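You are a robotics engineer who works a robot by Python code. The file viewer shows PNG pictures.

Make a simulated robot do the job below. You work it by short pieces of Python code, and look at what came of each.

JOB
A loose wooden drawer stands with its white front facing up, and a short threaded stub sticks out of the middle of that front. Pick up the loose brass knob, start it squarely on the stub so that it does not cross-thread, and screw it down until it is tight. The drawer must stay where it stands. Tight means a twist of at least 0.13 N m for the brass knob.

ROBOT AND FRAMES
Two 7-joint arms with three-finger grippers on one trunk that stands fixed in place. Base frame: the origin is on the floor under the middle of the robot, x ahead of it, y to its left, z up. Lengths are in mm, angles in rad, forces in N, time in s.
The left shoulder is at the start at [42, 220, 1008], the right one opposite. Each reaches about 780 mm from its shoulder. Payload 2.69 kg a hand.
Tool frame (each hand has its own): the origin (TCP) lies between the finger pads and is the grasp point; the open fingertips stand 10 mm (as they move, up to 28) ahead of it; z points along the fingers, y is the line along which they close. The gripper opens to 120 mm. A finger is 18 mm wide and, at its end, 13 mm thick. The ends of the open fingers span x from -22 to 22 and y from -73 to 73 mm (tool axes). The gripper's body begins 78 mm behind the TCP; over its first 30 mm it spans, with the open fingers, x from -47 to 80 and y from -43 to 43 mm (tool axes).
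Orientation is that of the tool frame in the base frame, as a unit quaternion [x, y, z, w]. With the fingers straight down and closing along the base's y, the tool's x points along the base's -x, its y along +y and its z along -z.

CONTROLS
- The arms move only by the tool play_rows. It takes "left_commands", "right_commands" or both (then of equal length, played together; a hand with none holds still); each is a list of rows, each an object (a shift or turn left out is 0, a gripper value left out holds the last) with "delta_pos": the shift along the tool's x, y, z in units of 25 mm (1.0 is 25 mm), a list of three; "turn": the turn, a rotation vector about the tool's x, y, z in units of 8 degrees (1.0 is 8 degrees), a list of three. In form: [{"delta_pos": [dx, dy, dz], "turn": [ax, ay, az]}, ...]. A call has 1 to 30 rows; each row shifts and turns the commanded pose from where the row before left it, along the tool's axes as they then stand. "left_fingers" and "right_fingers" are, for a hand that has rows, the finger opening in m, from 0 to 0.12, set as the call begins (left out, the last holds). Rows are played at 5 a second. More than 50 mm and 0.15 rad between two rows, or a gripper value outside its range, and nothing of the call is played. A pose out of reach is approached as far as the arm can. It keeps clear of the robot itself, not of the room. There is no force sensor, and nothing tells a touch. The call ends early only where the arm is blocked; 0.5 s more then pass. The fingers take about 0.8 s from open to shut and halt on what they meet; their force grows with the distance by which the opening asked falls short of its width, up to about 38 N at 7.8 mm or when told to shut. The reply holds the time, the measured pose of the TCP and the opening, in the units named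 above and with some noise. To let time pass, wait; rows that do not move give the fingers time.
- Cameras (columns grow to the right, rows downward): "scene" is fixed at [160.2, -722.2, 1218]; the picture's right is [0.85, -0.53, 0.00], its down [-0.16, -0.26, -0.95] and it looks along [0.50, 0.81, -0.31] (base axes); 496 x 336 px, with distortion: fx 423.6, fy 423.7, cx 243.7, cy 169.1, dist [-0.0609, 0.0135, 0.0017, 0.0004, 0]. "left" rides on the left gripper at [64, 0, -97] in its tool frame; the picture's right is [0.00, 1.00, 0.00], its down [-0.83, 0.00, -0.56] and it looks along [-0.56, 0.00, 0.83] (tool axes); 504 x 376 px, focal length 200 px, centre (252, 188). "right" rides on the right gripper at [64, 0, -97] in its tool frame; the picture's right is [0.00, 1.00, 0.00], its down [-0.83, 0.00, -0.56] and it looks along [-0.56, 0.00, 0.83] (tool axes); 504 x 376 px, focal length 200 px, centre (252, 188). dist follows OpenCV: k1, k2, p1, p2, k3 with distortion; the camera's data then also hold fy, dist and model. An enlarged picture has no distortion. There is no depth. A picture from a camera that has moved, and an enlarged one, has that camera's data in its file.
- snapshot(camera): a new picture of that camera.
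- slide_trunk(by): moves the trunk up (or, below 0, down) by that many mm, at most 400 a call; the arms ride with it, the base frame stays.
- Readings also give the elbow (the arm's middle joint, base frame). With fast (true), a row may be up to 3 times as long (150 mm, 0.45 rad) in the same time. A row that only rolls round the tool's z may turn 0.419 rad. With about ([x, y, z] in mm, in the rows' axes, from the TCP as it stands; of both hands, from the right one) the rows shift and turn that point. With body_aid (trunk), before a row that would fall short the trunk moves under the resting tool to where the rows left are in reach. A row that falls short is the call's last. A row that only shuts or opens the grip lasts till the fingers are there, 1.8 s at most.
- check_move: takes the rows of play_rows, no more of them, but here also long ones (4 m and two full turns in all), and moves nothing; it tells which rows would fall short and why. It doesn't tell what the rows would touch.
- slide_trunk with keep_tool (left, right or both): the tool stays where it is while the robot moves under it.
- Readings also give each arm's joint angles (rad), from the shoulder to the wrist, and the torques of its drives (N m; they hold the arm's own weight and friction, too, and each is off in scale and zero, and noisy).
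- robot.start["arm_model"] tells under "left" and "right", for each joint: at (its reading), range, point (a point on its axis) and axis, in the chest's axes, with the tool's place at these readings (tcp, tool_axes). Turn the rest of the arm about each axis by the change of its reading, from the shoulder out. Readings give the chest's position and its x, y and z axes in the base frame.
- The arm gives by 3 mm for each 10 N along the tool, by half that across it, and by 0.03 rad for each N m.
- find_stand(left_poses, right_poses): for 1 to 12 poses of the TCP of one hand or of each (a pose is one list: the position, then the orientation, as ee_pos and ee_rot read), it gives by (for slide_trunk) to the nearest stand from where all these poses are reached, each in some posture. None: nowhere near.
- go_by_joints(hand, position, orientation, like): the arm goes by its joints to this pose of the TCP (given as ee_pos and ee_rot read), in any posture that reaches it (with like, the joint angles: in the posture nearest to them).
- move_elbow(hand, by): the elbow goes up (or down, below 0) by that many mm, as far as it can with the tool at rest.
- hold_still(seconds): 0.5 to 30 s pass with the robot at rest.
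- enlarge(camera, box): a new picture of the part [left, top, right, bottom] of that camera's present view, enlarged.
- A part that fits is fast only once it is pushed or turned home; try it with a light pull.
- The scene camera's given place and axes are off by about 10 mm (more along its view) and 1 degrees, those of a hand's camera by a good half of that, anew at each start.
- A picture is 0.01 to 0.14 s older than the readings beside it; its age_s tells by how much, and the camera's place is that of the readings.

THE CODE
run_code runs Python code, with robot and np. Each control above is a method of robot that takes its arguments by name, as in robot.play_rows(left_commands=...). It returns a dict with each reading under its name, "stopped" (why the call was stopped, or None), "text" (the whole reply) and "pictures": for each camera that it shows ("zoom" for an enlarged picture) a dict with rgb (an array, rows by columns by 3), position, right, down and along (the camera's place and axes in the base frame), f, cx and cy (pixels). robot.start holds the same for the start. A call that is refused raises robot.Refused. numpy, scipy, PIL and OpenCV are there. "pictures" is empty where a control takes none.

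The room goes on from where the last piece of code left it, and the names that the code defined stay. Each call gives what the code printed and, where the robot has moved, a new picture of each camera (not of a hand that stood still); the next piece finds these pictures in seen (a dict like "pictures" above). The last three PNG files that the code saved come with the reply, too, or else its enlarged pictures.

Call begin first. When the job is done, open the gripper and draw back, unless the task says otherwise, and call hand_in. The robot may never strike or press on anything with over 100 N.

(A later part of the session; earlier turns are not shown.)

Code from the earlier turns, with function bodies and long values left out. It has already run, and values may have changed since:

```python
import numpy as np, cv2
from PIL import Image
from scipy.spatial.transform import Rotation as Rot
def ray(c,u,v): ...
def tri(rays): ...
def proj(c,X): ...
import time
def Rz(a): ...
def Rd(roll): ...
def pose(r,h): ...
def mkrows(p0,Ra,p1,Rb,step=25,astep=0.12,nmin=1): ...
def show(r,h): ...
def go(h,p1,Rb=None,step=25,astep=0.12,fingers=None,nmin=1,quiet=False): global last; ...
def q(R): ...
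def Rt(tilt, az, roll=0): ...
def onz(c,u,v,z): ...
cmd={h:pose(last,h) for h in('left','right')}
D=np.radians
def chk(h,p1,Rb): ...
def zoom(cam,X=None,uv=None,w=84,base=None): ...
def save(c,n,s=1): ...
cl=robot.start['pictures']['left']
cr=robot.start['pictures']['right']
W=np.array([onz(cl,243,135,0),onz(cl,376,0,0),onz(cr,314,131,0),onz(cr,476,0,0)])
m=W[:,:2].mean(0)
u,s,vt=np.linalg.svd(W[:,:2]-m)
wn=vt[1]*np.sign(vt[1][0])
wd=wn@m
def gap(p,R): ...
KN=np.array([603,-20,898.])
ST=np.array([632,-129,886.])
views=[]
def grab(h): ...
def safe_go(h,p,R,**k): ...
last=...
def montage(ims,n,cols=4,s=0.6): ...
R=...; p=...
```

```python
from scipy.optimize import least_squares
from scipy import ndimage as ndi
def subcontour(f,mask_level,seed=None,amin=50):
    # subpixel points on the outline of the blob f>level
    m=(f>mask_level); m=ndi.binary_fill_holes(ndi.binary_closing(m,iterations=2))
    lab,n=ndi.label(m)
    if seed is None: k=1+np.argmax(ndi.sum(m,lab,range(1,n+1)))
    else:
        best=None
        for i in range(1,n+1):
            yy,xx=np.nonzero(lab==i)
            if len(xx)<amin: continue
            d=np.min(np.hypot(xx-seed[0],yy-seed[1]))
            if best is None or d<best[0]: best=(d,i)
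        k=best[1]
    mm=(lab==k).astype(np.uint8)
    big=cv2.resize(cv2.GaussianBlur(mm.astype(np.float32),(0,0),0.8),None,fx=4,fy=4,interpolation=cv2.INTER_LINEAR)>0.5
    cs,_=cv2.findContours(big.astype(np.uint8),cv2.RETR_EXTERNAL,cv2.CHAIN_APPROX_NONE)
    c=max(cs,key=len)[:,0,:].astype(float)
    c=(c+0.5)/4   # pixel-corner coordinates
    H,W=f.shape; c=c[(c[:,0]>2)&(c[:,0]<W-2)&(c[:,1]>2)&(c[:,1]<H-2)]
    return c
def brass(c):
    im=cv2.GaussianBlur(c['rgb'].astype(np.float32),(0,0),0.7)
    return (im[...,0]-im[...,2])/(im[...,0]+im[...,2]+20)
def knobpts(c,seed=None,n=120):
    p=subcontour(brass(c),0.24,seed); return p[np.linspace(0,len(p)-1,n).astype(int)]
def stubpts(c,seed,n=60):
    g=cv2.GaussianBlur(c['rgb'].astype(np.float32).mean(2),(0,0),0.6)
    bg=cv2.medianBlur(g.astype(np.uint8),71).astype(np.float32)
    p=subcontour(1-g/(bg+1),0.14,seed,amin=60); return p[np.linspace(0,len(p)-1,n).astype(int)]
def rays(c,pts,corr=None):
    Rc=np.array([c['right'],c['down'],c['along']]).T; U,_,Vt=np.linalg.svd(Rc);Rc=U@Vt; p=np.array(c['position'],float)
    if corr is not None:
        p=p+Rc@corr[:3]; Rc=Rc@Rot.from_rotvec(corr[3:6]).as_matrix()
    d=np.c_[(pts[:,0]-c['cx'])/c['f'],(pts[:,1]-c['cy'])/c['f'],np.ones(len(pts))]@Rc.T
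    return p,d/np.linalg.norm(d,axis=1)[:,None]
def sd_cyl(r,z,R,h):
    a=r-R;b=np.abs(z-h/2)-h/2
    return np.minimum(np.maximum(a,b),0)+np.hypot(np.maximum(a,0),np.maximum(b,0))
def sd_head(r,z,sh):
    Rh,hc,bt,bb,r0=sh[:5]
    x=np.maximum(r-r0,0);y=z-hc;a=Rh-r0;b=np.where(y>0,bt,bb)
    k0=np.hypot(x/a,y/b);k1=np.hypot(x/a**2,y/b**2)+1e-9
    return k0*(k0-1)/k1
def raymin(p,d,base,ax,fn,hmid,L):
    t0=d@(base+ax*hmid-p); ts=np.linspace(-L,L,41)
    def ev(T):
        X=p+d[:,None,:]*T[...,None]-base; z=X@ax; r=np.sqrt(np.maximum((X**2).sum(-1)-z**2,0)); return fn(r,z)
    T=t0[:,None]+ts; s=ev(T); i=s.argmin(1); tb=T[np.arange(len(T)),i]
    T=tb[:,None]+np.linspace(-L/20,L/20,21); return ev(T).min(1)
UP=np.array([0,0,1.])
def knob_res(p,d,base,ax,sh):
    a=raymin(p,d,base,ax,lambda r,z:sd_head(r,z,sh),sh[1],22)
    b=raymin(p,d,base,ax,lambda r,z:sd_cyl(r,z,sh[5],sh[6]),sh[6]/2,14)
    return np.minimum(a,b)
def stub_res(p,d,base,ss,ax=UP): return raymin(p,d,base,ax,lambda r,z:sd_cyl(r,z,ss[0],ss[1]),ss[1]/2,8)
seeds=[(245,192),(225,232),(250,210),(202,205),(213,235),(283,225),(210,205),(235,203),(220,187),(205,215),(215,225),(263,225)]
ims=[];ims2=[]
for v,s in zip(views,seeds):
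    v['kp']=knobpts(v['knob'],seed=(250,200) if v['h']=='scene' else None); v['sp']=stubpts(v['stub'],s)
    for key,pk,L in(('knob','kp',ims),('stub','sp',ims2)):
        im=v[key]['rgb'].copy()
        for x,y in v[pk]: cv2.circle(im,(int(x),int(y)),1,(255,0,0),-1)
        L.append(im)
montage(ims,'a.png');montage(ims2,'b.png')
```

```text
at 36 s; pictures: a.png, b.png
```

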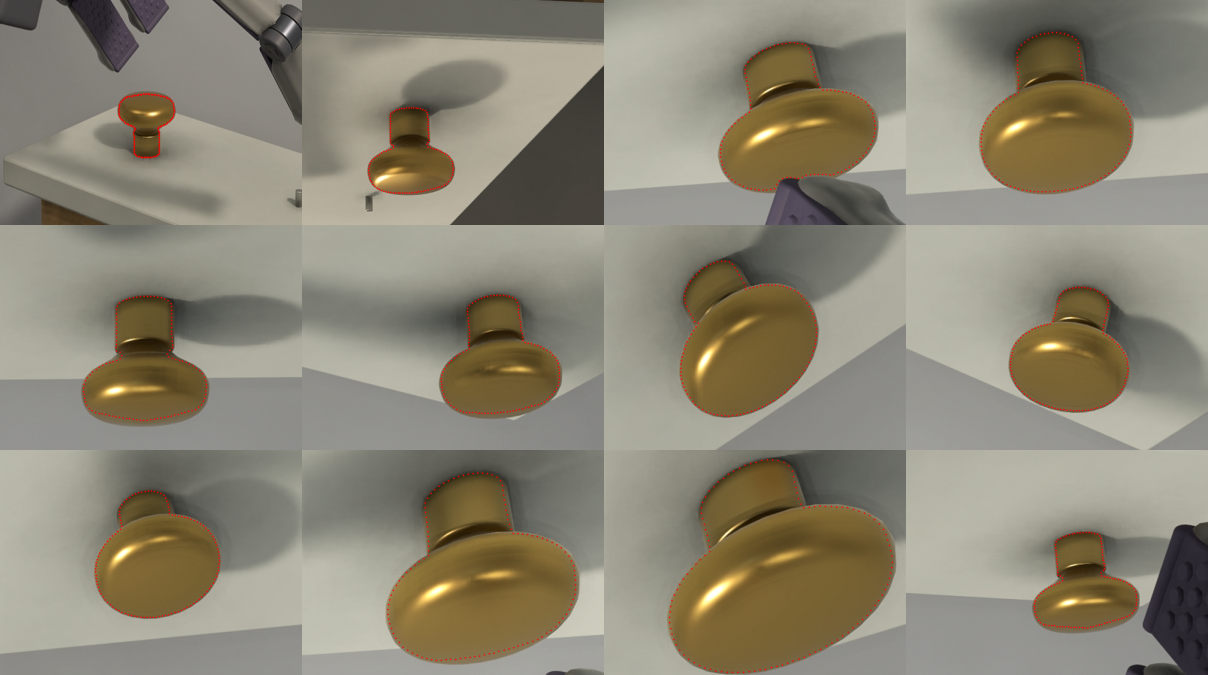

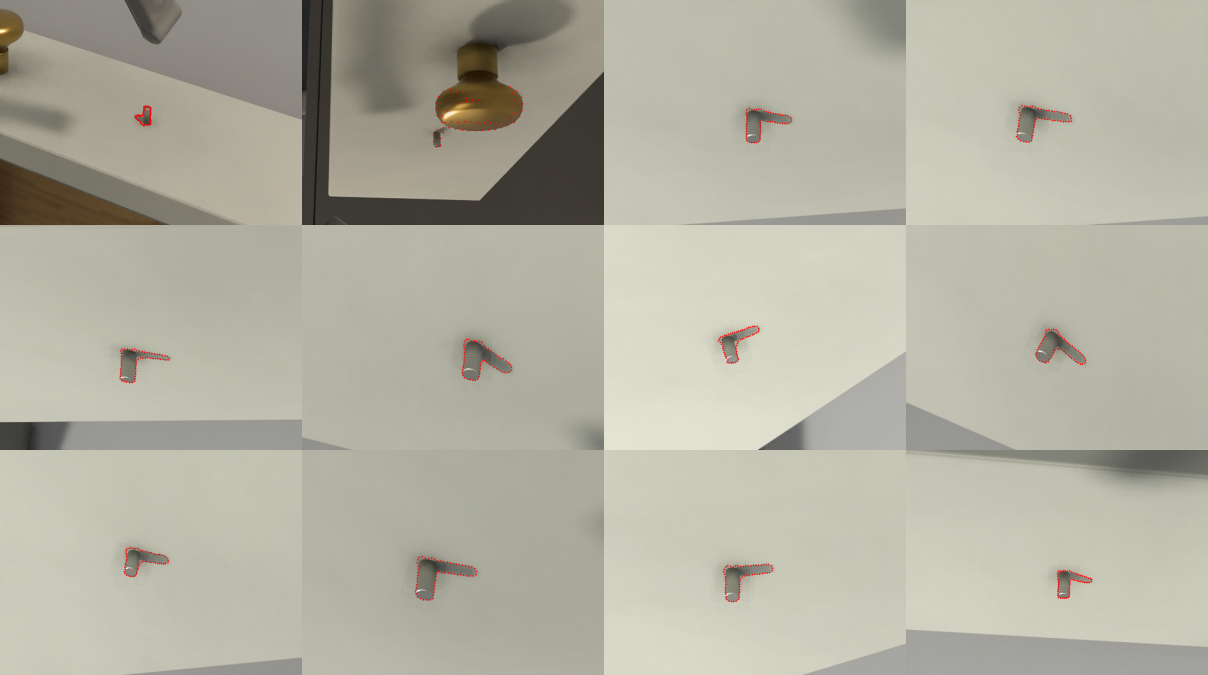

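```python
THR={'right':0.14,'left':0.21,'scene':0.2}
def refine(c,p,n,rng=3.5):
    k=8; t=np.roll(p,-k,0)-np.roll(p,k,0); t/=np.linalg.norm(t,axis=1)[:,None]+1e-9; nr=np.c_[-t[:,1],t[:,0]]
    idx=np.linspace(0,len(p)-1,n).astype(int); p=p[idx]; nr=nr[idx]
    im=cv2.GaussianBlur(c['rgb'].astype(np.float32),(0,0),0.8)
    s=np.arange(-rng-.5,rng+.51,0.25); P=p[:,None,:]+nr[:,None,:]*s[None,:,None]-0.5
    v=np.stack([ndi.map_coordinates(im[...,i],[P[...,1],P[...,0]],order=3,mode='nearest') for i in range(3)],-1)
    g=np.linalg.norm(v[:,4:]-v[:,:-4],axis=-1); j=g.argmax(1)
    return p+nr*s[2:-2][j][:,None]
def knobpts(c,h,seed=None,n=120): return refine(c,subcontour(brass(c),THR[h],seed),n)
def stubpts(c,seed,n=70,thr=0.16):
    g=cv2.GaussianBlur(c['rgb'].astype(np.float32).mean(2),(0,0),0.6)
    bg=cv2.medianBlur(g.astype(np.uint8),71).astype(np.float32)
    return refine(c,subcontour(1-g/(bg+1),thr,seed,amin=60),n,3)
for v,s in zip(views,seeds):
    v['kp']=knobpts(v['knob'],v['h'],seed=(250,200) if v['h']=='scene' else None); v['sp']=stubpts(v['stub'],s)
RV=[v for v in views if v['h']=='right']
sh0=np.array([17,24,7,7,6,8,11.]); ss0=np.array([2,9.])
# first: per-view offsets to initialise
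def unpack(x): return x[:3],np.r_[x[3:5],x[2]],x[5:11]*np.r_[1,1,1,.01,.01,.01],x[11:18],x[18:20]
def resid(x,per=None):
    kb,sb,corr,sh,ss=unpack(x);out=[]
    for i,v in enumerate(RV):
        cc=corr if per is None else corr+per[i]
        p,d=rays(v['knob'],v['kp'],cc); out.append(knob_res(p,d,kb,UP,sh))
        p,d=rays(v['stub'],v['sp'],cc); out.append(stub_res(p,d,sb,ss))
    return np.concatenate(out)
# crude start from blob centres
kc=tri([ (lambda p,d:(p,d[0]))(*rays(v['knob'],v['kp'].mean(0)[None])) for v in RV]); print(kc)
sc=tri([ ray(v['stub'],*s) for v,s in zip(views,seeds) if v['h']=='right']); print(sc)
x0=np.r_[kc[0][:2],sc[0][2]-4.5,sc[0][:2],np.zeros(6),sh0,ss0]
t=time.time()
def f1(y): return resid(np.r_[y,sh0,ss0])
s=least_squares(f1,x0[:11],loss='soft_l1',f_scale=0.5,diff_step=None,x_scale=1,max_nfev=30)
s=least_squares(resid,np.r_[s.x,sh0,ss0],loss='cauchy',f_scale=0.3,max_nfev=40)
X=s.x;print([a.round(3) for a in unpack(X)],np.median(np.abs(s.fun)),time.time()-t)
r=s.fun.reshape(len(RV),-1);print(np.median(np.abs(r[:,:120]),1).round(2),np.median(np.abs(r[:,120:]),1).round(2))
```

```text
(array([583.58192905, -28.20949144, 916.74679126]), [1.2217007807386124, 1.2021158406089258, 1.6275377817870271, 1.1260539578003743, 2.106368594429666, 1.4285633893162646, 1.0672237573137857, 0.5238119366468678, 2.5923324867205157, 1.1231829612721893])
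(array([ 616.02386114, -131.71909339,  903.17797477]), [0.6921396338820981, 0.8561266755080429, 0.9854992525866327, 1.6045802785489995, 2.5104479002008695, 1.8587516237589332, 0.5464041974123962, 0.9731556702100072, 1.7109391256341568, 0.9779712432409605])
[array([581.149, -27.588, 896.467]), array([ 618.83 , -123.739,  896.467]), array([ 3.490e-01, -6.771e+00,  3.890e+00, -1.300e-02,  1.600e-02,
       -1.000e-03]), array([16.58 , 24.088,  4.756,  5.877, 13.04 ,  7.757, 13.238]), array([17.274,  0.023])] 0.09812777630312218 27.62917709350586
[0.2  0.6  0.1  0.49 0.1  0.21 0.11 0.88 0.83 0.23] [0.01 0.01 0.01 0.01 0.   0.   0.   0.01 0.01 0.01]
at 36 s; pictures: none, as the robot has not moved
```

```python
# stage 1: lateral fit in each view -> one ray to head centre / stub middle
def lateral_fit(c,pts,X0,kind,shape,ax=UP,corr=None,depth=False):
    p,d=rays(c,pts,corr); v=X0-p; v/=np.linalg.norm(v); e1=np.cross(v,UP);e1/=np.linalg.norm(e1);e2=np.cross(v,e1)
    E=np.array([e1,e2,v])[:3 if depth else 2]
    f=(lambda y:knob_res(p,d,X0+y@E,ax,shape)) if kind=='knob' else (lambda y:stub_res(p,d,X0+y@E,shape,ax))
    s=least_squares(f,np.zeros(len(E)),loss='cauchy',f_scale=0.6,diff_step=None,max_nfev=40)
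    s=least_squares(f,s.x,loss='cauchy',f_scale=0.2,max_nfev=40)
    return X0+s.x@E,np.median(np.abs(s.fun))
sh=np.array([16.5,24,6,7,6,7.7,12.]);ss=np.array([2,9.])
for v,sd in zip(views,seeds):
    if v['h']!='right': continue
    p,d=ray(v['stub'],*sd); X0=p+d*np.linalg.norm(sc[0]-p)-UP*4.5
    v['sb'],e1=lateral_fit(v['stub'],v['sp'],X0,'stub',ss)
    p,d=rays(v['knob'],v['kp'].mean(0)[None]); X0=p+d[0]*np.linalg.norm(kc[0]-p)-UP*19
    v['kb'],e2=lateral_fit(v['knob'],v['kp'],X0,'knob',sh,depth=True)
    print(v['sb'].round(1),round(e1,2),v['kb'].round(1),round(e2,2))
def camR(c):
    U,_,Vt=np.linalg.svd(np.array([c['right'],c['down'],c['along']]).T); return U@Vt
def ba(x,mode):
    kb=x[:3];sb=x[3:6];corr=x[6:12]*np.r_[1,1,1,.01,.01,.01];out=[]
    for v in RV:
        c=v['full'];Rc=camR(c);p=c['position']
        for key,T in(('kb',kb),('sb',sb)):
            dl=Rc.T@(v[key]-p);dl/=np.linalg.norm(dl)
            if mode=='cam': R2,p2=Rc,p
            else:
                pt,Rtl=v[mode]; p2=pt+Rtl@np.array([64,0,-97.]);R2=Rtl@RCN
            pl=(R2@Rot.from_rotvec(corr[3:]).as_matrix()).T@(T-(p2+R2@corr[:3]))
            out.append(np.cross(pl,dl))
    return np.r_[np.concatenate(out),x[6:9]/20,x[9:12]/3]
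a_=np.arcsin(0.556);RCN=np.array([[0,1,0],[-np.cos(a_),0,-np.sin(a_)],[-np.sin(a_),0,np.cos(a_)]]).T
BA={}
for mode in('cam','pose','cmd'):
    s=least_squares(ba,np.r_[RV[0]['kb'],RV[0]['sb'],np.zeros(6)],args=(mode,));BA[mode]=s.x
    print(mode,s.x.round(2),np.linalg.norm(s.fun[:-6].reshape(-1,3),axis=1).round(2))
```

```text
[ 616.1 -131.   898.9] 0.35 [577.6 -32.8 904.5] 0.13
[ 615.6 -131.5  898. ] 0.52 [578.2 -31.9 903.2] 0.14
[ 615.7 -132.3  898.1] 0.47 [576.4 -32.4 902.3] 0.13
[ 616.9 -130.5  900.3] 0.3 [580.9 -33.4 904.3] 0.08
[ 614.4 -132.6  897.1] 0.51 [576.  -32.1 903.7] 0.12
[ 616.7 -130.1  899.5] 0.43 [578.8 -31.7 905.4] 0.09
[ 616.1 -132.   898.8] 0.47 [578.8 -32.2 905.3] 0.12
[ 615.6 -132.2  898.3] 0.38 [578.1 -32.8 903.8] 0.09
[ 616.9 -130.6  899.3] 0.46 [577.8 -30.  905.8] 0.09
[ 616.5 -132.4  899. ] 0.23 [578.7 -35.5 902.5] 0.11
cam [ 581.08  -27.71  895.99  616.03 -127.94  895.44    1.43   -6.6     2.84
   -1.31    1.16   -1.2 ] [0.67 0.24 0.65 0.67 0.13 0.19 0.91 0.75 0.21 0.2  0.39 0.28 0.27 0.38
 1.05 1.12 1.12 1.32 0.73 0.61]
pose [ 5.8400e+02 -2.7890e+01  8.9438e+02  6.1734e+02 -1.2871e+02  8.9417e+02
  2.6000e+00 -4.0600e+00  5.4700e+00  3.3000e-01  1.6000e-01 -1.3800e+00] [0.73 0.56 1.3  1.28 0.52 0.5  0.41 0.59 0.36 0.51 0.71 0.65 0.69 0.64
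 0.85 0.46 1.02 0.61 0.63 0.53]
cmd [ 5.8174e+02 -2.8960e+01  8.9419e+02  6.1644e+02 -1.2862e+02  8.9367e+02
  8.3000e-01 -5.1400e+00  5.0300e+00 -2.6000e-01  1.4500e+00 -1.7500e+00] [0.28 0.19 0.63 1.01 0.31 0.34 0.26 0.43 0.37 0.52 0.05 0.07 0.37 0.45
 0.92 0.93 0.48 0.55 0.03 0.4 ]
at 36 s; pictures: none, as the robot has not moved
```

```python
KB=np.array([582.0,-28.5,894.4]);SB=np.array([616.5,-128.6,894.4])
corrR=np.r_[1.5,-4.8,4.8,0.0,0.009,-0.015]
def camfrom(v,c,corr,w=(0.3,0.7)):
    # camera dict from the tool pose (mean of reading and command) and the fitted mount
    p=w[0]*v['pose'][0]+w[1]*v['cmd'][0]
    R=v['cmd'][1]@Rot.from_rotvec(w[0]*Rot.from_matrix(v['cmd'][1].T@v['pose'][1]).as_rotvec()).as_matrix()
    return camat(p,R,c,corr)
def camat(p,R,c,corr):
    R2=R@RCN;p2=p+R@np.array([64,0,-97.])+R2@corr[:3];R2=R2@Rot.from_rotvec(corr[3:]).as_matrix()
    o=dict(c);o.update(position=p2,right=R2[:,0],down=R2[:,1],along=R2[:,2]);return o
cs=[camfrom(v,v['knob'],corrR) for v in RV]
def fsh(y):
    out=[]
    for i,(v,c) in enumerate(zip(RV,cs)):
        p,d=rays(c,v['kp']); off=y[7+2*i:9+2*i]
        out.append(knob_res(p,d,KB+c['right']*off[0]+c['down']*off[1],UP,y[:7]))
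    return np.r_[np.concatenate(out),y[7:]*0.05]
s=least_squares(fsh,np.r_[17.5,25,6,7,6,8,12,np.zeros(20)],loss='cauchy',f_scale=0.3,max_nfev=30)
sh=s.x[:7];print(sh.round(2),s.x[7:].round(1),np.median(np.abs(s.fun)))
safe_go('right',[540,-130,985],Rt(D(38),D(9)),fingers=0.036)
last=robot.hold_still(seconds=1)
c=robot.snapshot(camera='right')['pictures']['right'];cfing=c
zf=zoom('right',uv=(252,200),w=200,base=c);save(zf,'a.png',2)
zs=zoom('scene',uv=(255,160),w=110);save(zs,'b.png',2)
print(last['right_opening'],zf['f'],zf['cx'],zf['cy'])
```

```text
[16.62 23.32  5.72  5.19 12.18  7.84 11.91] [-0.4 -0.2 -0.4 -0.6 -0.1 -0.2 -0.4 -0.   0.   0.4 -0.6 -0.2  0.   0.3
 -0.2  0.8 -0.   0.2 -0.3 -0. ] 0.04602685128442641
right t 37.8 pos [ 540.8 -130.7  984.9] z [ 0.607  0.094 -0.789] roll -8.9 open 36.1 q [2.752, 0.602, 1.141, 1.751, -1.508, -1.107, 0.988] tq [14.72, 0.06, 6.03, -4.13, -0.7, 0.67, 0.04] stopped None
36.1 504.8 252.0 159.0
at 39 s; pictures: scene, right, a.png, b.png
```

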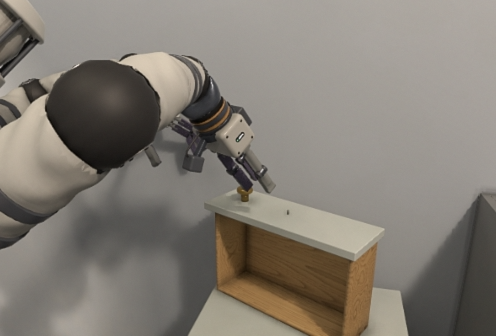

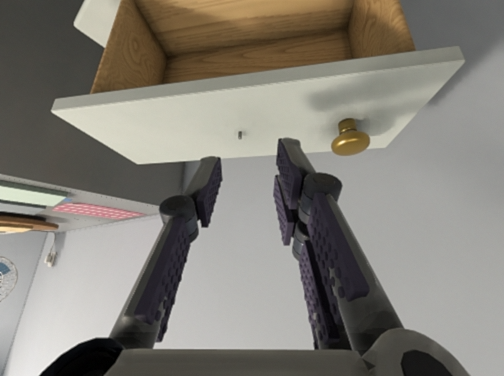

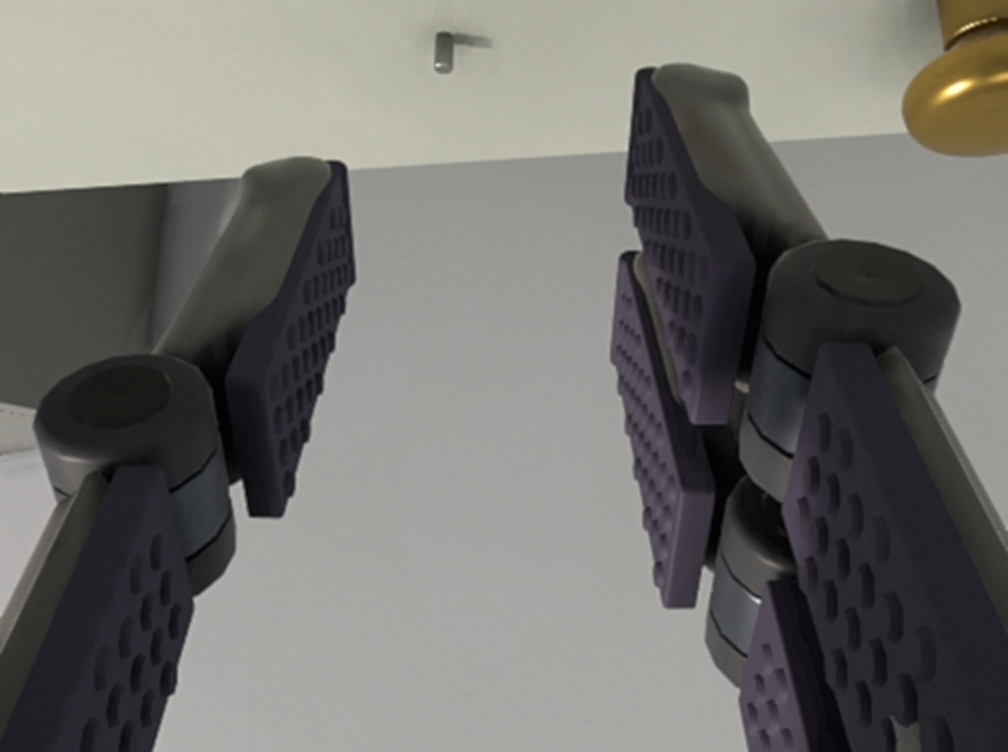

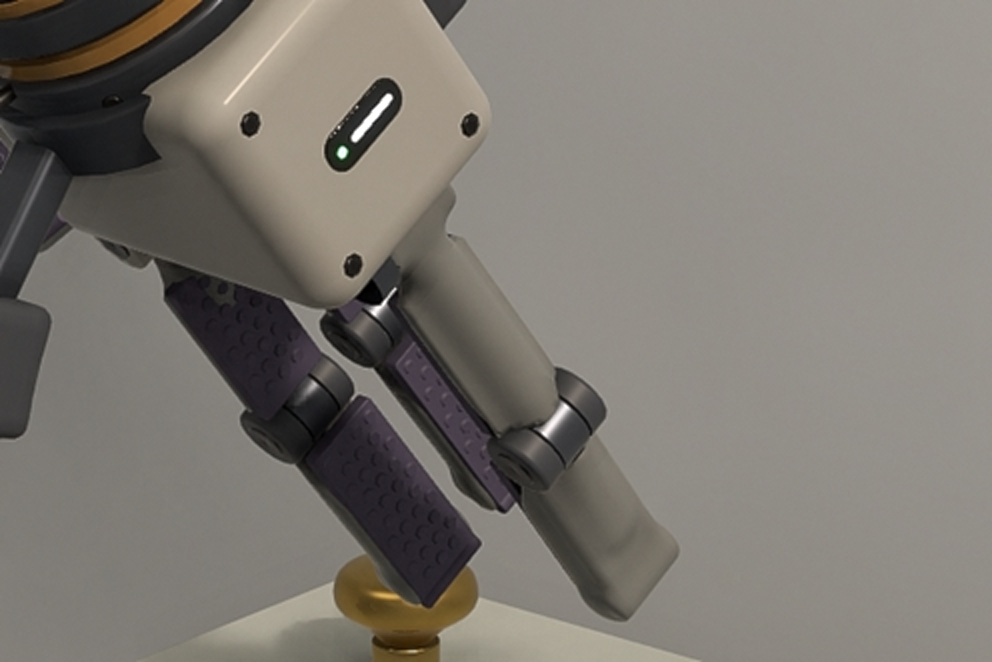

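```python
uvs=np.array([(345,165),(354,280),(245,395),(283,516),(636,72),(626,200),(728,280),(692,422),(620,257),(612,358),(684,490),(664,606)])/2
xs=[9,-9,9,-9,22,4,22,4,-4,-22,-4,-22];ys=[-18]*4+[18]*8;tip=[1,1,0,0]*3
ct=camat(np.zeros(3),np.eye(3),zf,corrR)
for uv,x,y in zip(uvs,xs,ys):
    p,d=ray(ct,*uv);print(x,y,(p+d*(y-p[1])/d[1]).round(1),(p+d*(x-p[0])/d[0]).round(1))
def fp(y):
    ct=camat(np.zeros(3),np.eye(3),zf,np.r_[y[:3],y[3:6]*.01])
    out=[proj(ct,[x,np.sign(yy)*y[8],y[6] if t else y[7]])-uv for uv,x,yy,t in zip(uvs,xs,ys,tip)]
    return np.r_[np.concatenate(out),(y[:3]-corrR[:3])/1.5,(y[3:6]-corrR[3:]*100)/0.7]
s=least_squares(fp,np.r_[corrR[:3],corrR[3:]*100,25,-10,18]);print(s.x.round(2),s.fun.round(1))
```

```text
9 -18 [  9.3 -18.   28.1] [  9.  -18.1  28.8]
-9 -18 [ -8.1 -18.   28.2] [ -9.  -18.3  29.8]
9 -18 [ 15.9 -18.  -27.9] [  9.  -20.7 -19.1]
-9 -18 [ -2.8 -18.  -22.3] [ -9.  -19.8 -16.1]
22 18 [22.7 18.  26.9] [22.  18.3 28.9]
4 18 [ 6.5 18.  25.1] [ 4.  18.7 30. ]
22 18 [ 28.   18.  -29.3] [ 22.   20.7 -19.4]
4 18 [ 11.8  18.  -25.4] [  4.   20.4 -16. ]
-4 18 [-2.3 18.  25.7] [-4.  18.4 28.7]
-22 18 [-17.8  18.   24.2] [-22.   18.8  30. ]
-4 18 [  5.   18.  -26.3] [ -4.   20.4 -16.8]
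-22 18 [-10.6  18.  -25.7] [-22.   20.5 -16. ]
[  0.53  -6.21   3.86   2.14   1.72  -0.92  39.75 -12.06  20.96] [-5.7 -0.1 -5.7 -1.6  8.5 -4.2 -1.   4.1  3.3  3.1  2.6  0.4 -6.6 -3.2
 -0.3  4.3  3.2 -3.4  2.5 -3.3 -0.8  0.6  0.3  2.3 -0.6 -0.9 -0.6  3.1
  1.2  0.8]
at 39 s; pictures: none, as the robot has not moved
```

```python
TH=D(35); G=np.array([0,0.3,20.]); HC=23.3
def wp(P,az,th=None):
    R=Rt(TH if th is None else th,D(az)); return np.array(P,float)-R@G,R
def arc(P0,a0,P1,a1,da=6,fingers=None,h='right',corr=None,nmin=1):
    # rows along the exact arc about the vertical through P
    global last
    n=int(max(nmin,np.ceil(abs(a1-a0)/da),np.ceil(np.linalg.norm(np.array(P1)-P0)/20)));rows=[];cur=cmd[h]
    for i in range(1,n+1):
        a=a0+(a1-a0)*i/n; P=np.array(P0)+(np.array(P1)-P0)*i/n
        nx=wp(P if corr is None else P+corr(a),a); rows+=mkrows(*cur,*nx,step=45,astep=0.149); cur=nx
    for i in range(0,len(rows),30):
        kw={h+'_commands':rows[i:i+30]}
        if fingers is not None: kw[h+'_fingers']=fingers
        last=robot.play_rows(**kw)
        if last['stopped'] or 'short' in last['text']:
            print(last['text']); cmd[h]=pose(last,h); raise RuntimeError('stopped')
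    cmd[h]=cur; return last
KH=KB+UP*HC
safe_go('right',*wp(KH+UP*50,20),fingers=0.06)
safe_go('right',*wp(KH+UP*12,20),step=10)
kv=[]
def look_knob(P):
    global last
    last=robot.hold_still(seconds=0.5)
    c=robot.snapshot(camera='right')['pictures']['right']
    z=zoom('right',uv=proj(camat(*cmd['right'],c,corrR),P),base=c,w=100)
    v=dict(h='right',full=c,knob=z,pose=pose(last,'right'),cmd=cmd['right'])
    v['kp']=knobpts(z,'right'); cc=camat(*cmd['right'],z,corrR)
    v['kb'],e=lateral_fit(cc,v['kp'],KB,'knob',sh,depth=True);print(v['kb'].round(2),round(e,3),(v['pose'][0]-v['cmd'][0]).round(1));kv.append(v);return v
a=20
for a1 in (20,0,-15,20,45,65,20):
    if a1!=a: arc(KH+UP*12,a,KH+UP*12,a1)
    a=a1;print(a,end=' ');look_knob(KB+UP*16)
montage([v['knob']['rgb'] for v in kv],'a.png')
```

```text
right t 40.4 pos [571.4 -30.6 985.7] z [ 0.54   0.198 -0.818] roll -20.0 open 60.2 q [2.616, 0.321, 1.248, 1.408, -1.375, -1.098, 0.735] tq [16.86, 2.73, 6.01, -4.19, -0.47, 0.76, 0.03] stopped None
right t 41.7 pos [570.4 -32.4 946.6] z [ 0.542  0.199 -0.817] roll -20.2 open 60.2 q [2.557, 0.344, 1.211, 1.492, -1.464, -1.025, 0.819] tq [17.06, 1.16, 5.58, -4.35, -0.55, 0.74, 0.01] stopped None
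20 [583.84 -28.57 894.38] 0.031 [-1.   0.3  0.4]
0 [582.68 -27.51 893.87] 0.04 [-0.2 -0.2  1.9]
-15 [583.43 -28.32 894.28] 0.034 [-1.5 -0.4  0.5]
20 [582.54 -28.89 893.57] 0.032 [0.4 1.8 0.6]
45 [581.88 -27.77 893.14] 0.041 [ 0.1 -0.5  1. ]
65 [582.63 -28.62 893.75] 0.041 [-0.1  2.1  1.8]
20 [582.79 -28.18 893.99] 0.038 [0.8 0.8 0.3]
at 54 s; pictures: scene, right, a.png
```

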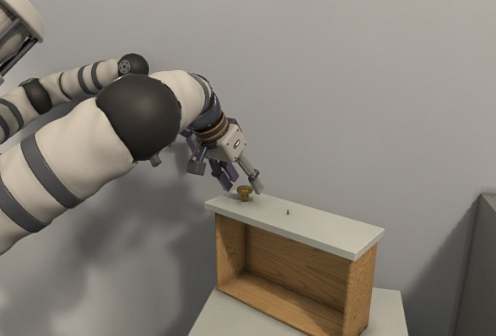

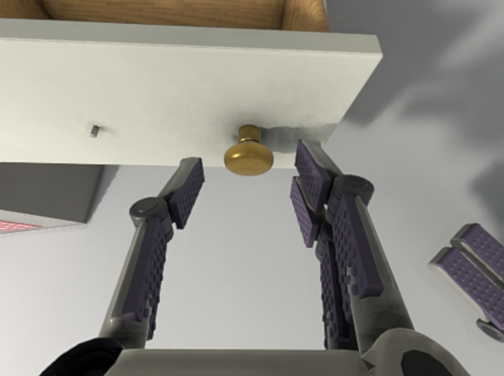

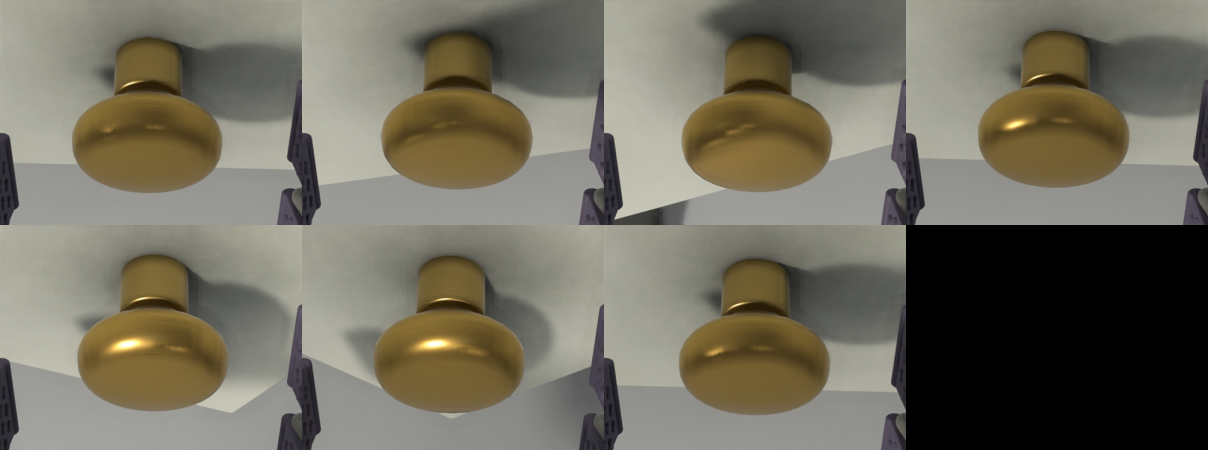

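```python
KB=np.array([582.8,-28.3,893.9]);KH=KB+UP*HC
P=KH+UP*4
go('right',*wp(P,20),step=4,fingers=0.046)
v=look_knob(KB+UP*16)
P=KH+UP*0.5
go('right',*wp(P,20),step=2,fingers=0.039)
v=look_knob(KB+UP*16)
print('in tool',cmd['right'][1].T@(v['kb']+UP*HC-cmd['right'][0]))
save(v['knob'],'a.png')
save(zoom('scene',uv=(245,188),w=83),'b.png',2)
save(zoom('left',KH,w=84),'c.png',2)
```

```text
right t 55.2 pos [571.9 -32.3 939.3] z [ 0.543  0.194 -0.817] roll -20.0 open 45.9 q [2.557, 0.335, 1.182, 1.494, -1.464, -0.997, 0.826] tq [17.5, 2.63, 5.74, -3.95, -0.58, 0.74, 0.0] stopped None
[582.19 -27.83 893.13] 0.032 [-0.2  0.   1.8]
right t 56.7 pos [573.1 -32.8 935.3] z [ 0.542  0.196 -0.817] roll -20.1 open 39.1 q [2.553, 0.337, 1.175, 1.501, -1.473, -0.988, 0.834] tq [17.54, 2.7, 5.85, -4.06, -0.48, 0.63, 0.07] stopped None
[582.18 -27.79 893.9 ] 0.035 [ 1.  -0.3  1.3]
in tool [ 0.62565737  0.9926121  20.17703493]
at 57 s; pictures: scene, right, a.png, b.png, c.png
```

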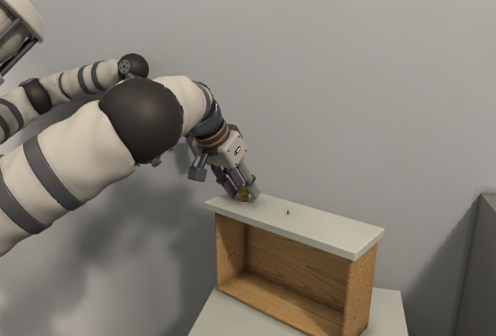

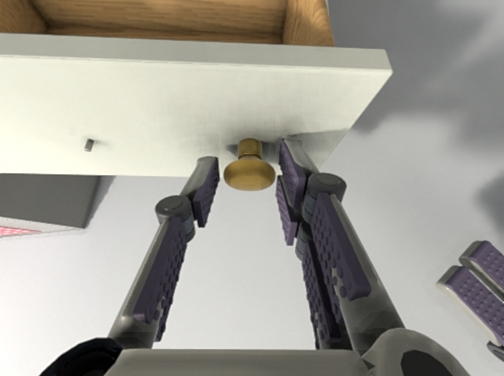

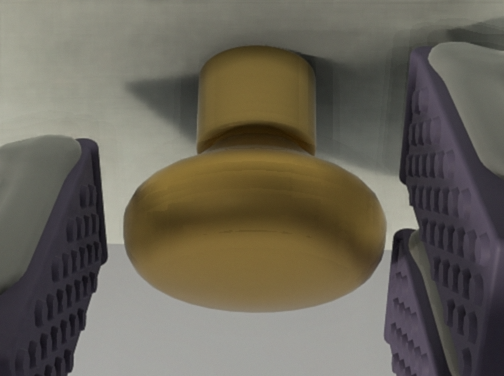

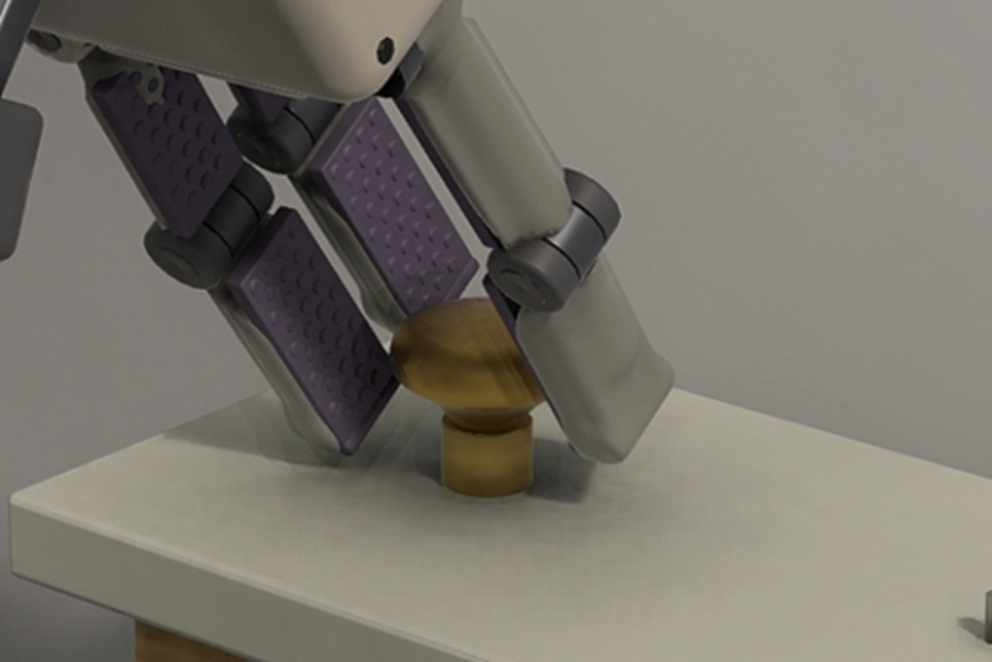

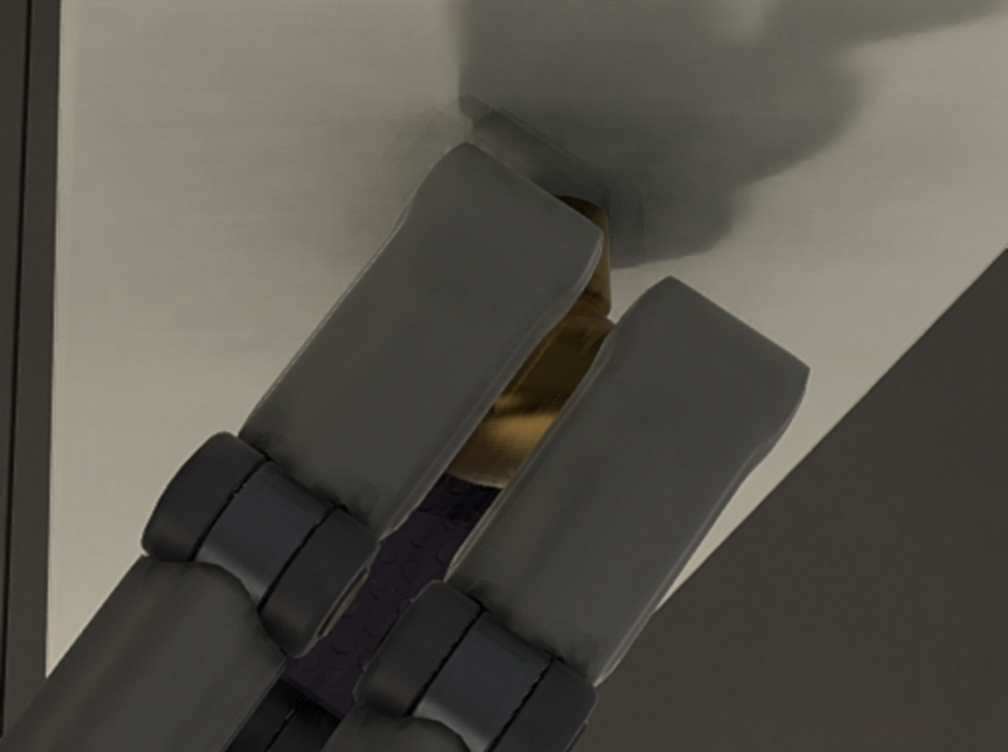

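```python
P=np.array([582.2,-27.8,917.3])
go('right',*wp(P,20),step=2)
v=look_knob(KB+UP*16)
print('in tool',cmd['right'][1].T@(v['kb']+UP*HC-cmd['right'][0]))
def grip(w,h='right',n=2):
    global last
    last=robot.play_rows(**{h+'_commands':[{}]*n,h+'_fingers':w/1000}); return last[h+'_opening']
for w in (35.5,32,28.8):
    print(w,grip(w,n=4))
last=robot.hold_still(seconds=0.5);show(last,'right')
c=robot.snapshot(camera='right')['pictures']['right'];cR=c
z=zoom('right',uv=(250,165),w=100,base=c);save(z,'a.png',2);zg0=z
save(zoom('scene',uv=(245,188),w=83),'b.png',2)
```

```text
right t 57.7 pos [571.8 -32.5 935. ] z [ 0.541  0.196 -0.818] roll -19.9 open 39.1 q [2.555, 0.337, 1.175, 1.504, -1.473, -0.986, 0.838] tq [18.13, 1.47, 5.75, -3.86, -0.61, 0.7, 0.1] stopped None
[582.46 -27.83 893.46] 0.036 [ 0.3 -0.4  1.3]
in tool [ 0.11927803  0.18637029 20.57579364]
35.5 35.5
32 32.8
28.8 32.8
right t 62.7 pos [571.8 -32.5 934.9] z [ 0.541  0.196 -0.818] roll -19.9 open 32.8 q [2.555, 0.337, 1.175, 1.504, -1.473, -0.988, 0.838] tq [17.6, 2.19, 5.91, -3.97, -0.49, 0.65, 0.07] stopped None
at 63 s; pictures: scene, right, a.png, b.png
```

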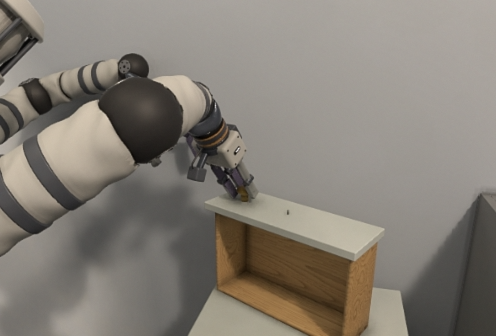

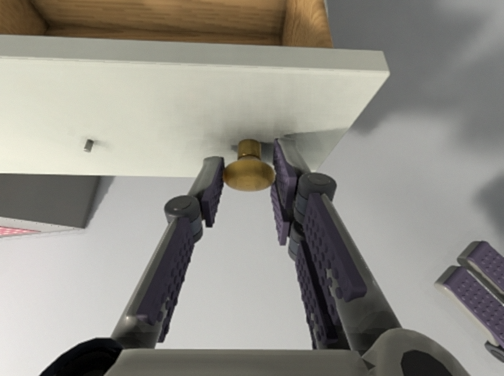

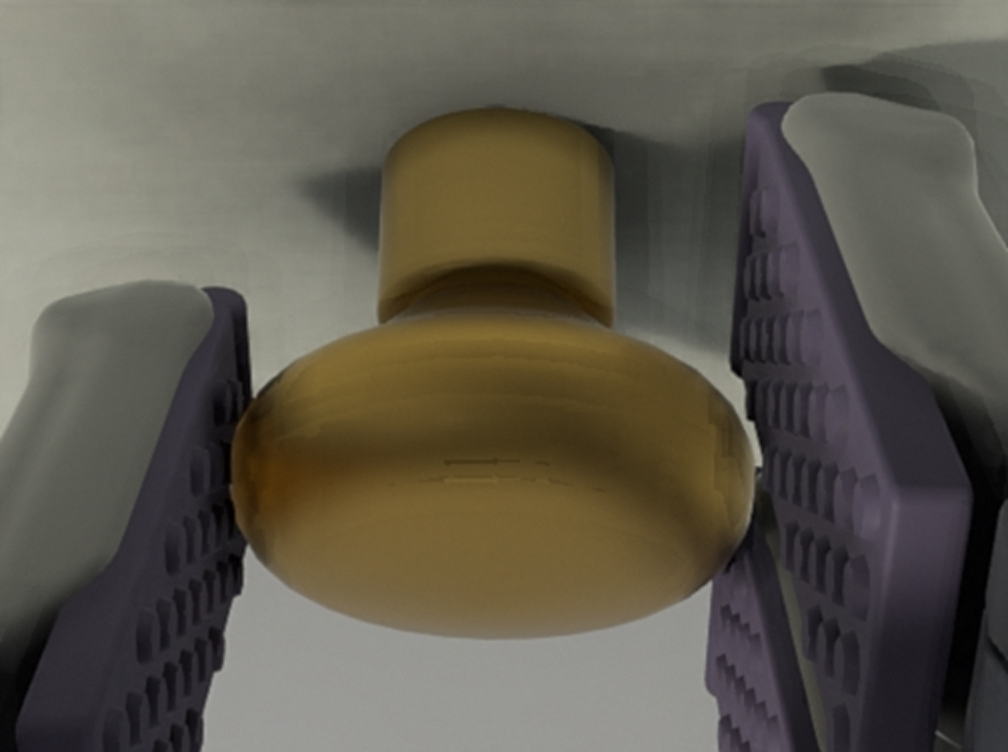

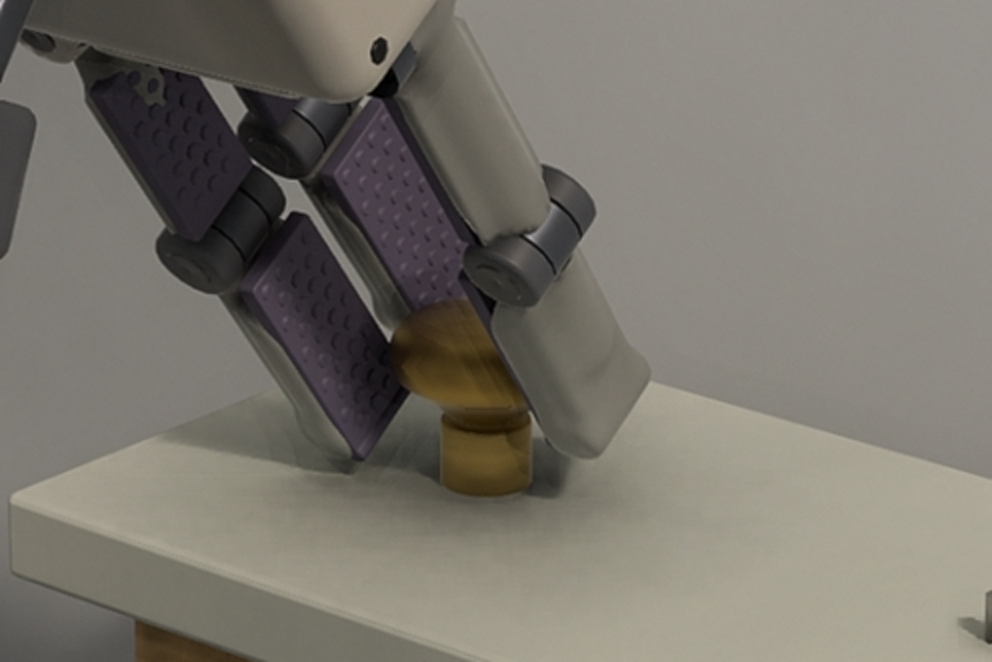

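```python
def axis_of(t): 
    a=np.array([t[0],t[1],1.]);return a/np.linalg.norm(a)
RW=Rt(TH,0)   # tool orientation at heading 0: 'hand-level' frame x forward, y left, z up, origin at G
def handcam(c):
    return camat(-RW@G,RW,c,corrR)
def inhand(z,x0=None,thr=None):
    pts=knobpts(z,'right',seed=proj(handcam(z),[0,0,0]),n=200);p,d=rays(handcam(z),pts)
    def f(y):
        ax=axis_of(np.radians(y[3:5]));return knob_res(p,d,y[:3]-ax*HC,ax,sh)
    s=least_squares(f,np.zeros(5) if x0 is None else x0,loss='cauchy',f_scale=0.3,max_nfev=40)
    s=least_squares(f,s.x,loss='cauchy',f_scale=0.1,max_nfev=40)
    return s.x.round(2),round(float(np.median(np.abs(s.fun))),3)
for v in kv: print('standing',inhand(v['knob'],np.r_[0,0,-6,0,0]))
print('gripped',inhand(zg0))
go('right',*wp(P+UP*25,20),step=5)
last=robot.hold_still(seconds=0.5)
z=zoom('right',uv=(250,165),w=100,base=cR);print('lifted',inhand(z));save(z,'a.png',2)
save(zoom('scene',uv=(245,180),w=83),'b.png',2)
```

```text
standing (array([  1.74,  -0.67, -12.04,   0.05,   0.17]), 0.031)
standing (array([  0.58,   1.  , -12.42,   0.55,   0.05]), 0.036)
standing (array([  1.46,   0.56, -12.17,   0.06,   0.1 ]), 0.036)
standing (array([  0.35,  -0.58, -12.79,   0.17,  -0.21]), 0.036)
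standing (array([  0.45,   0.56, -13.29,  -0.24,  -0.25]), 0.034)
standing (array([  0.23,  -0.62, -12.71,  -0.27,  -0.02]), 0.035)
standing (array([  0.84,   0.04, -12.39,   0.14,   0.07]), 0.034)
standing (array([-0.39,  0.67, -4.76,  0.1 ,  0.08]), 0.035)
standing (array([-0.43,  0.71, -0.47,  0.21,  0.04]), 0.04)
standing (array([ 0.22, -0.1 , -0.52,  0.16,  0.08]), 0.036)
gripped (array([ 0.11,  0.26, -0.34,  0.3 , -0.09]), 0.039)
right t 64.1 pos [572.7 -32.4 959.6] z [ 0.541  0.194 -0.818] roll -20.0 open 32.8 q [2.583, 0.332, 1.215, 1.456, -1.424, -1.045, 0.782] tq [17.25, 1.64, 6.1, -4.53, -0.57, 0.78, 0.07] stopped None
lifted (array([ 0.39,  0.26, -0.47,  0.1 ,  0.01]), 0.033)
at 65 s; pictures: scene, right, a.png, b.png
```

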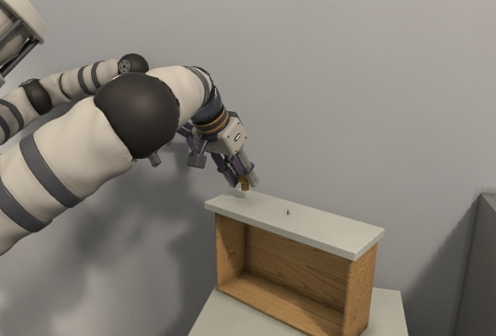

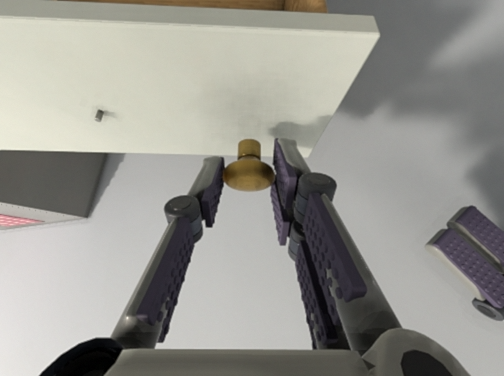

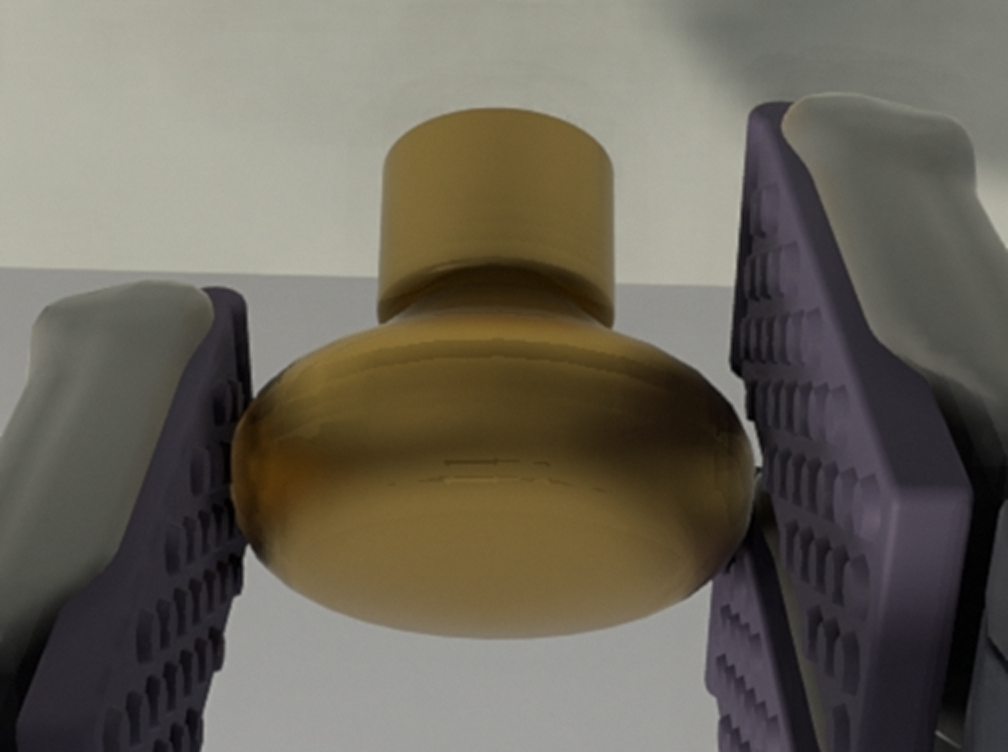

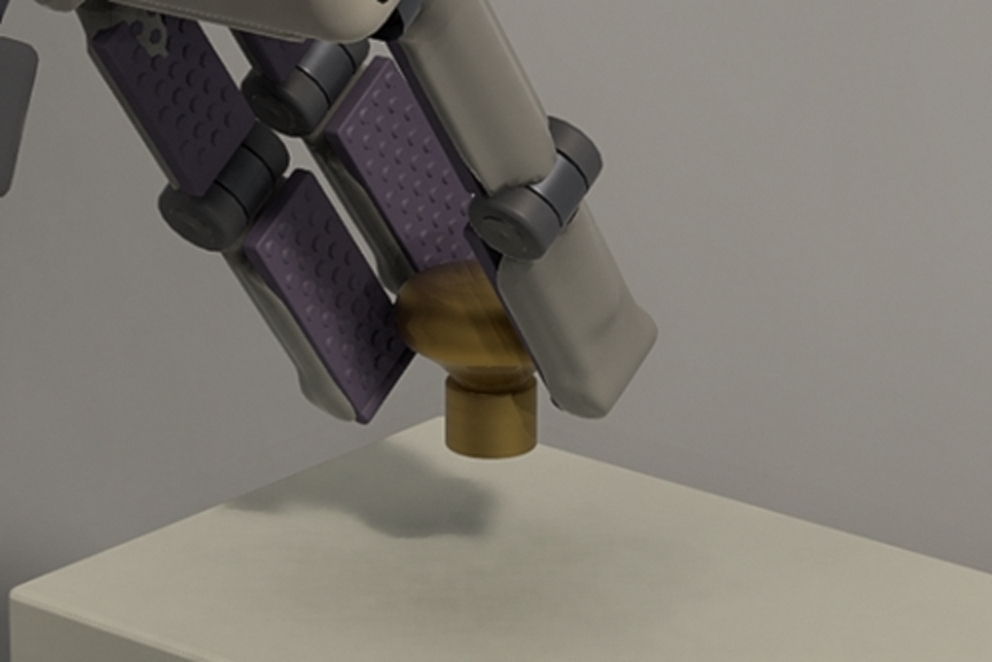

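```python
SB=np.array([617.0,-128.5,894.0]);SH=SB+UP*HC
arc(P+UP*25,20,SH+UP*22,9); show(last,'right')
def arcrows(P0,a0,P1,a1,da=6,cur=None):
    n=int(max(1,np.ceil(abs(a1-a0)/da)));rows=[];cur=cur or cmd['right']
    for i in range(1,n+1):
        nx=wp(np.array(P0)+(np.array(P1)-P0)*i/n,a0+(a1-a0)*i/n); rows+=mkrows(*cur,*nx,step=45,astep=0.149); cur=nx
    return rows
for a1 in (79,-61): print(a1,robot.check_move(right_commands=arcrows(SH+UP*22,9,SH+UP*10,a1,da=5))['text'])
c=robot.snapshot(camera='right')['pictures']['right'];save(c,'a.png',2)
v=RV[-1];save(v['full'],'b.png',2)
cl=robot.snapshot(camera='left')['pictures']['left'];zl=zoom('left',uv=(290,168),w=130,base=cl);save(zl,'c.png',2)
```

```text
right t 66.4 pos [ 606.9 -129.   957.8] z [ 0.571  0.084 -0.817] roll -8.9 open 32.8 q [2.592, 0.464, 1.133, 1.41, -1.449, -1.065, 0.78] tq [18.62, -0.34, 5.79, -4.68, -0.58, 0.61, 0.07] stopped None
79 every row is in reach
-61 every row is in reach
at 66 s; pictures: scene, right, a.png, b.png, c.png
```

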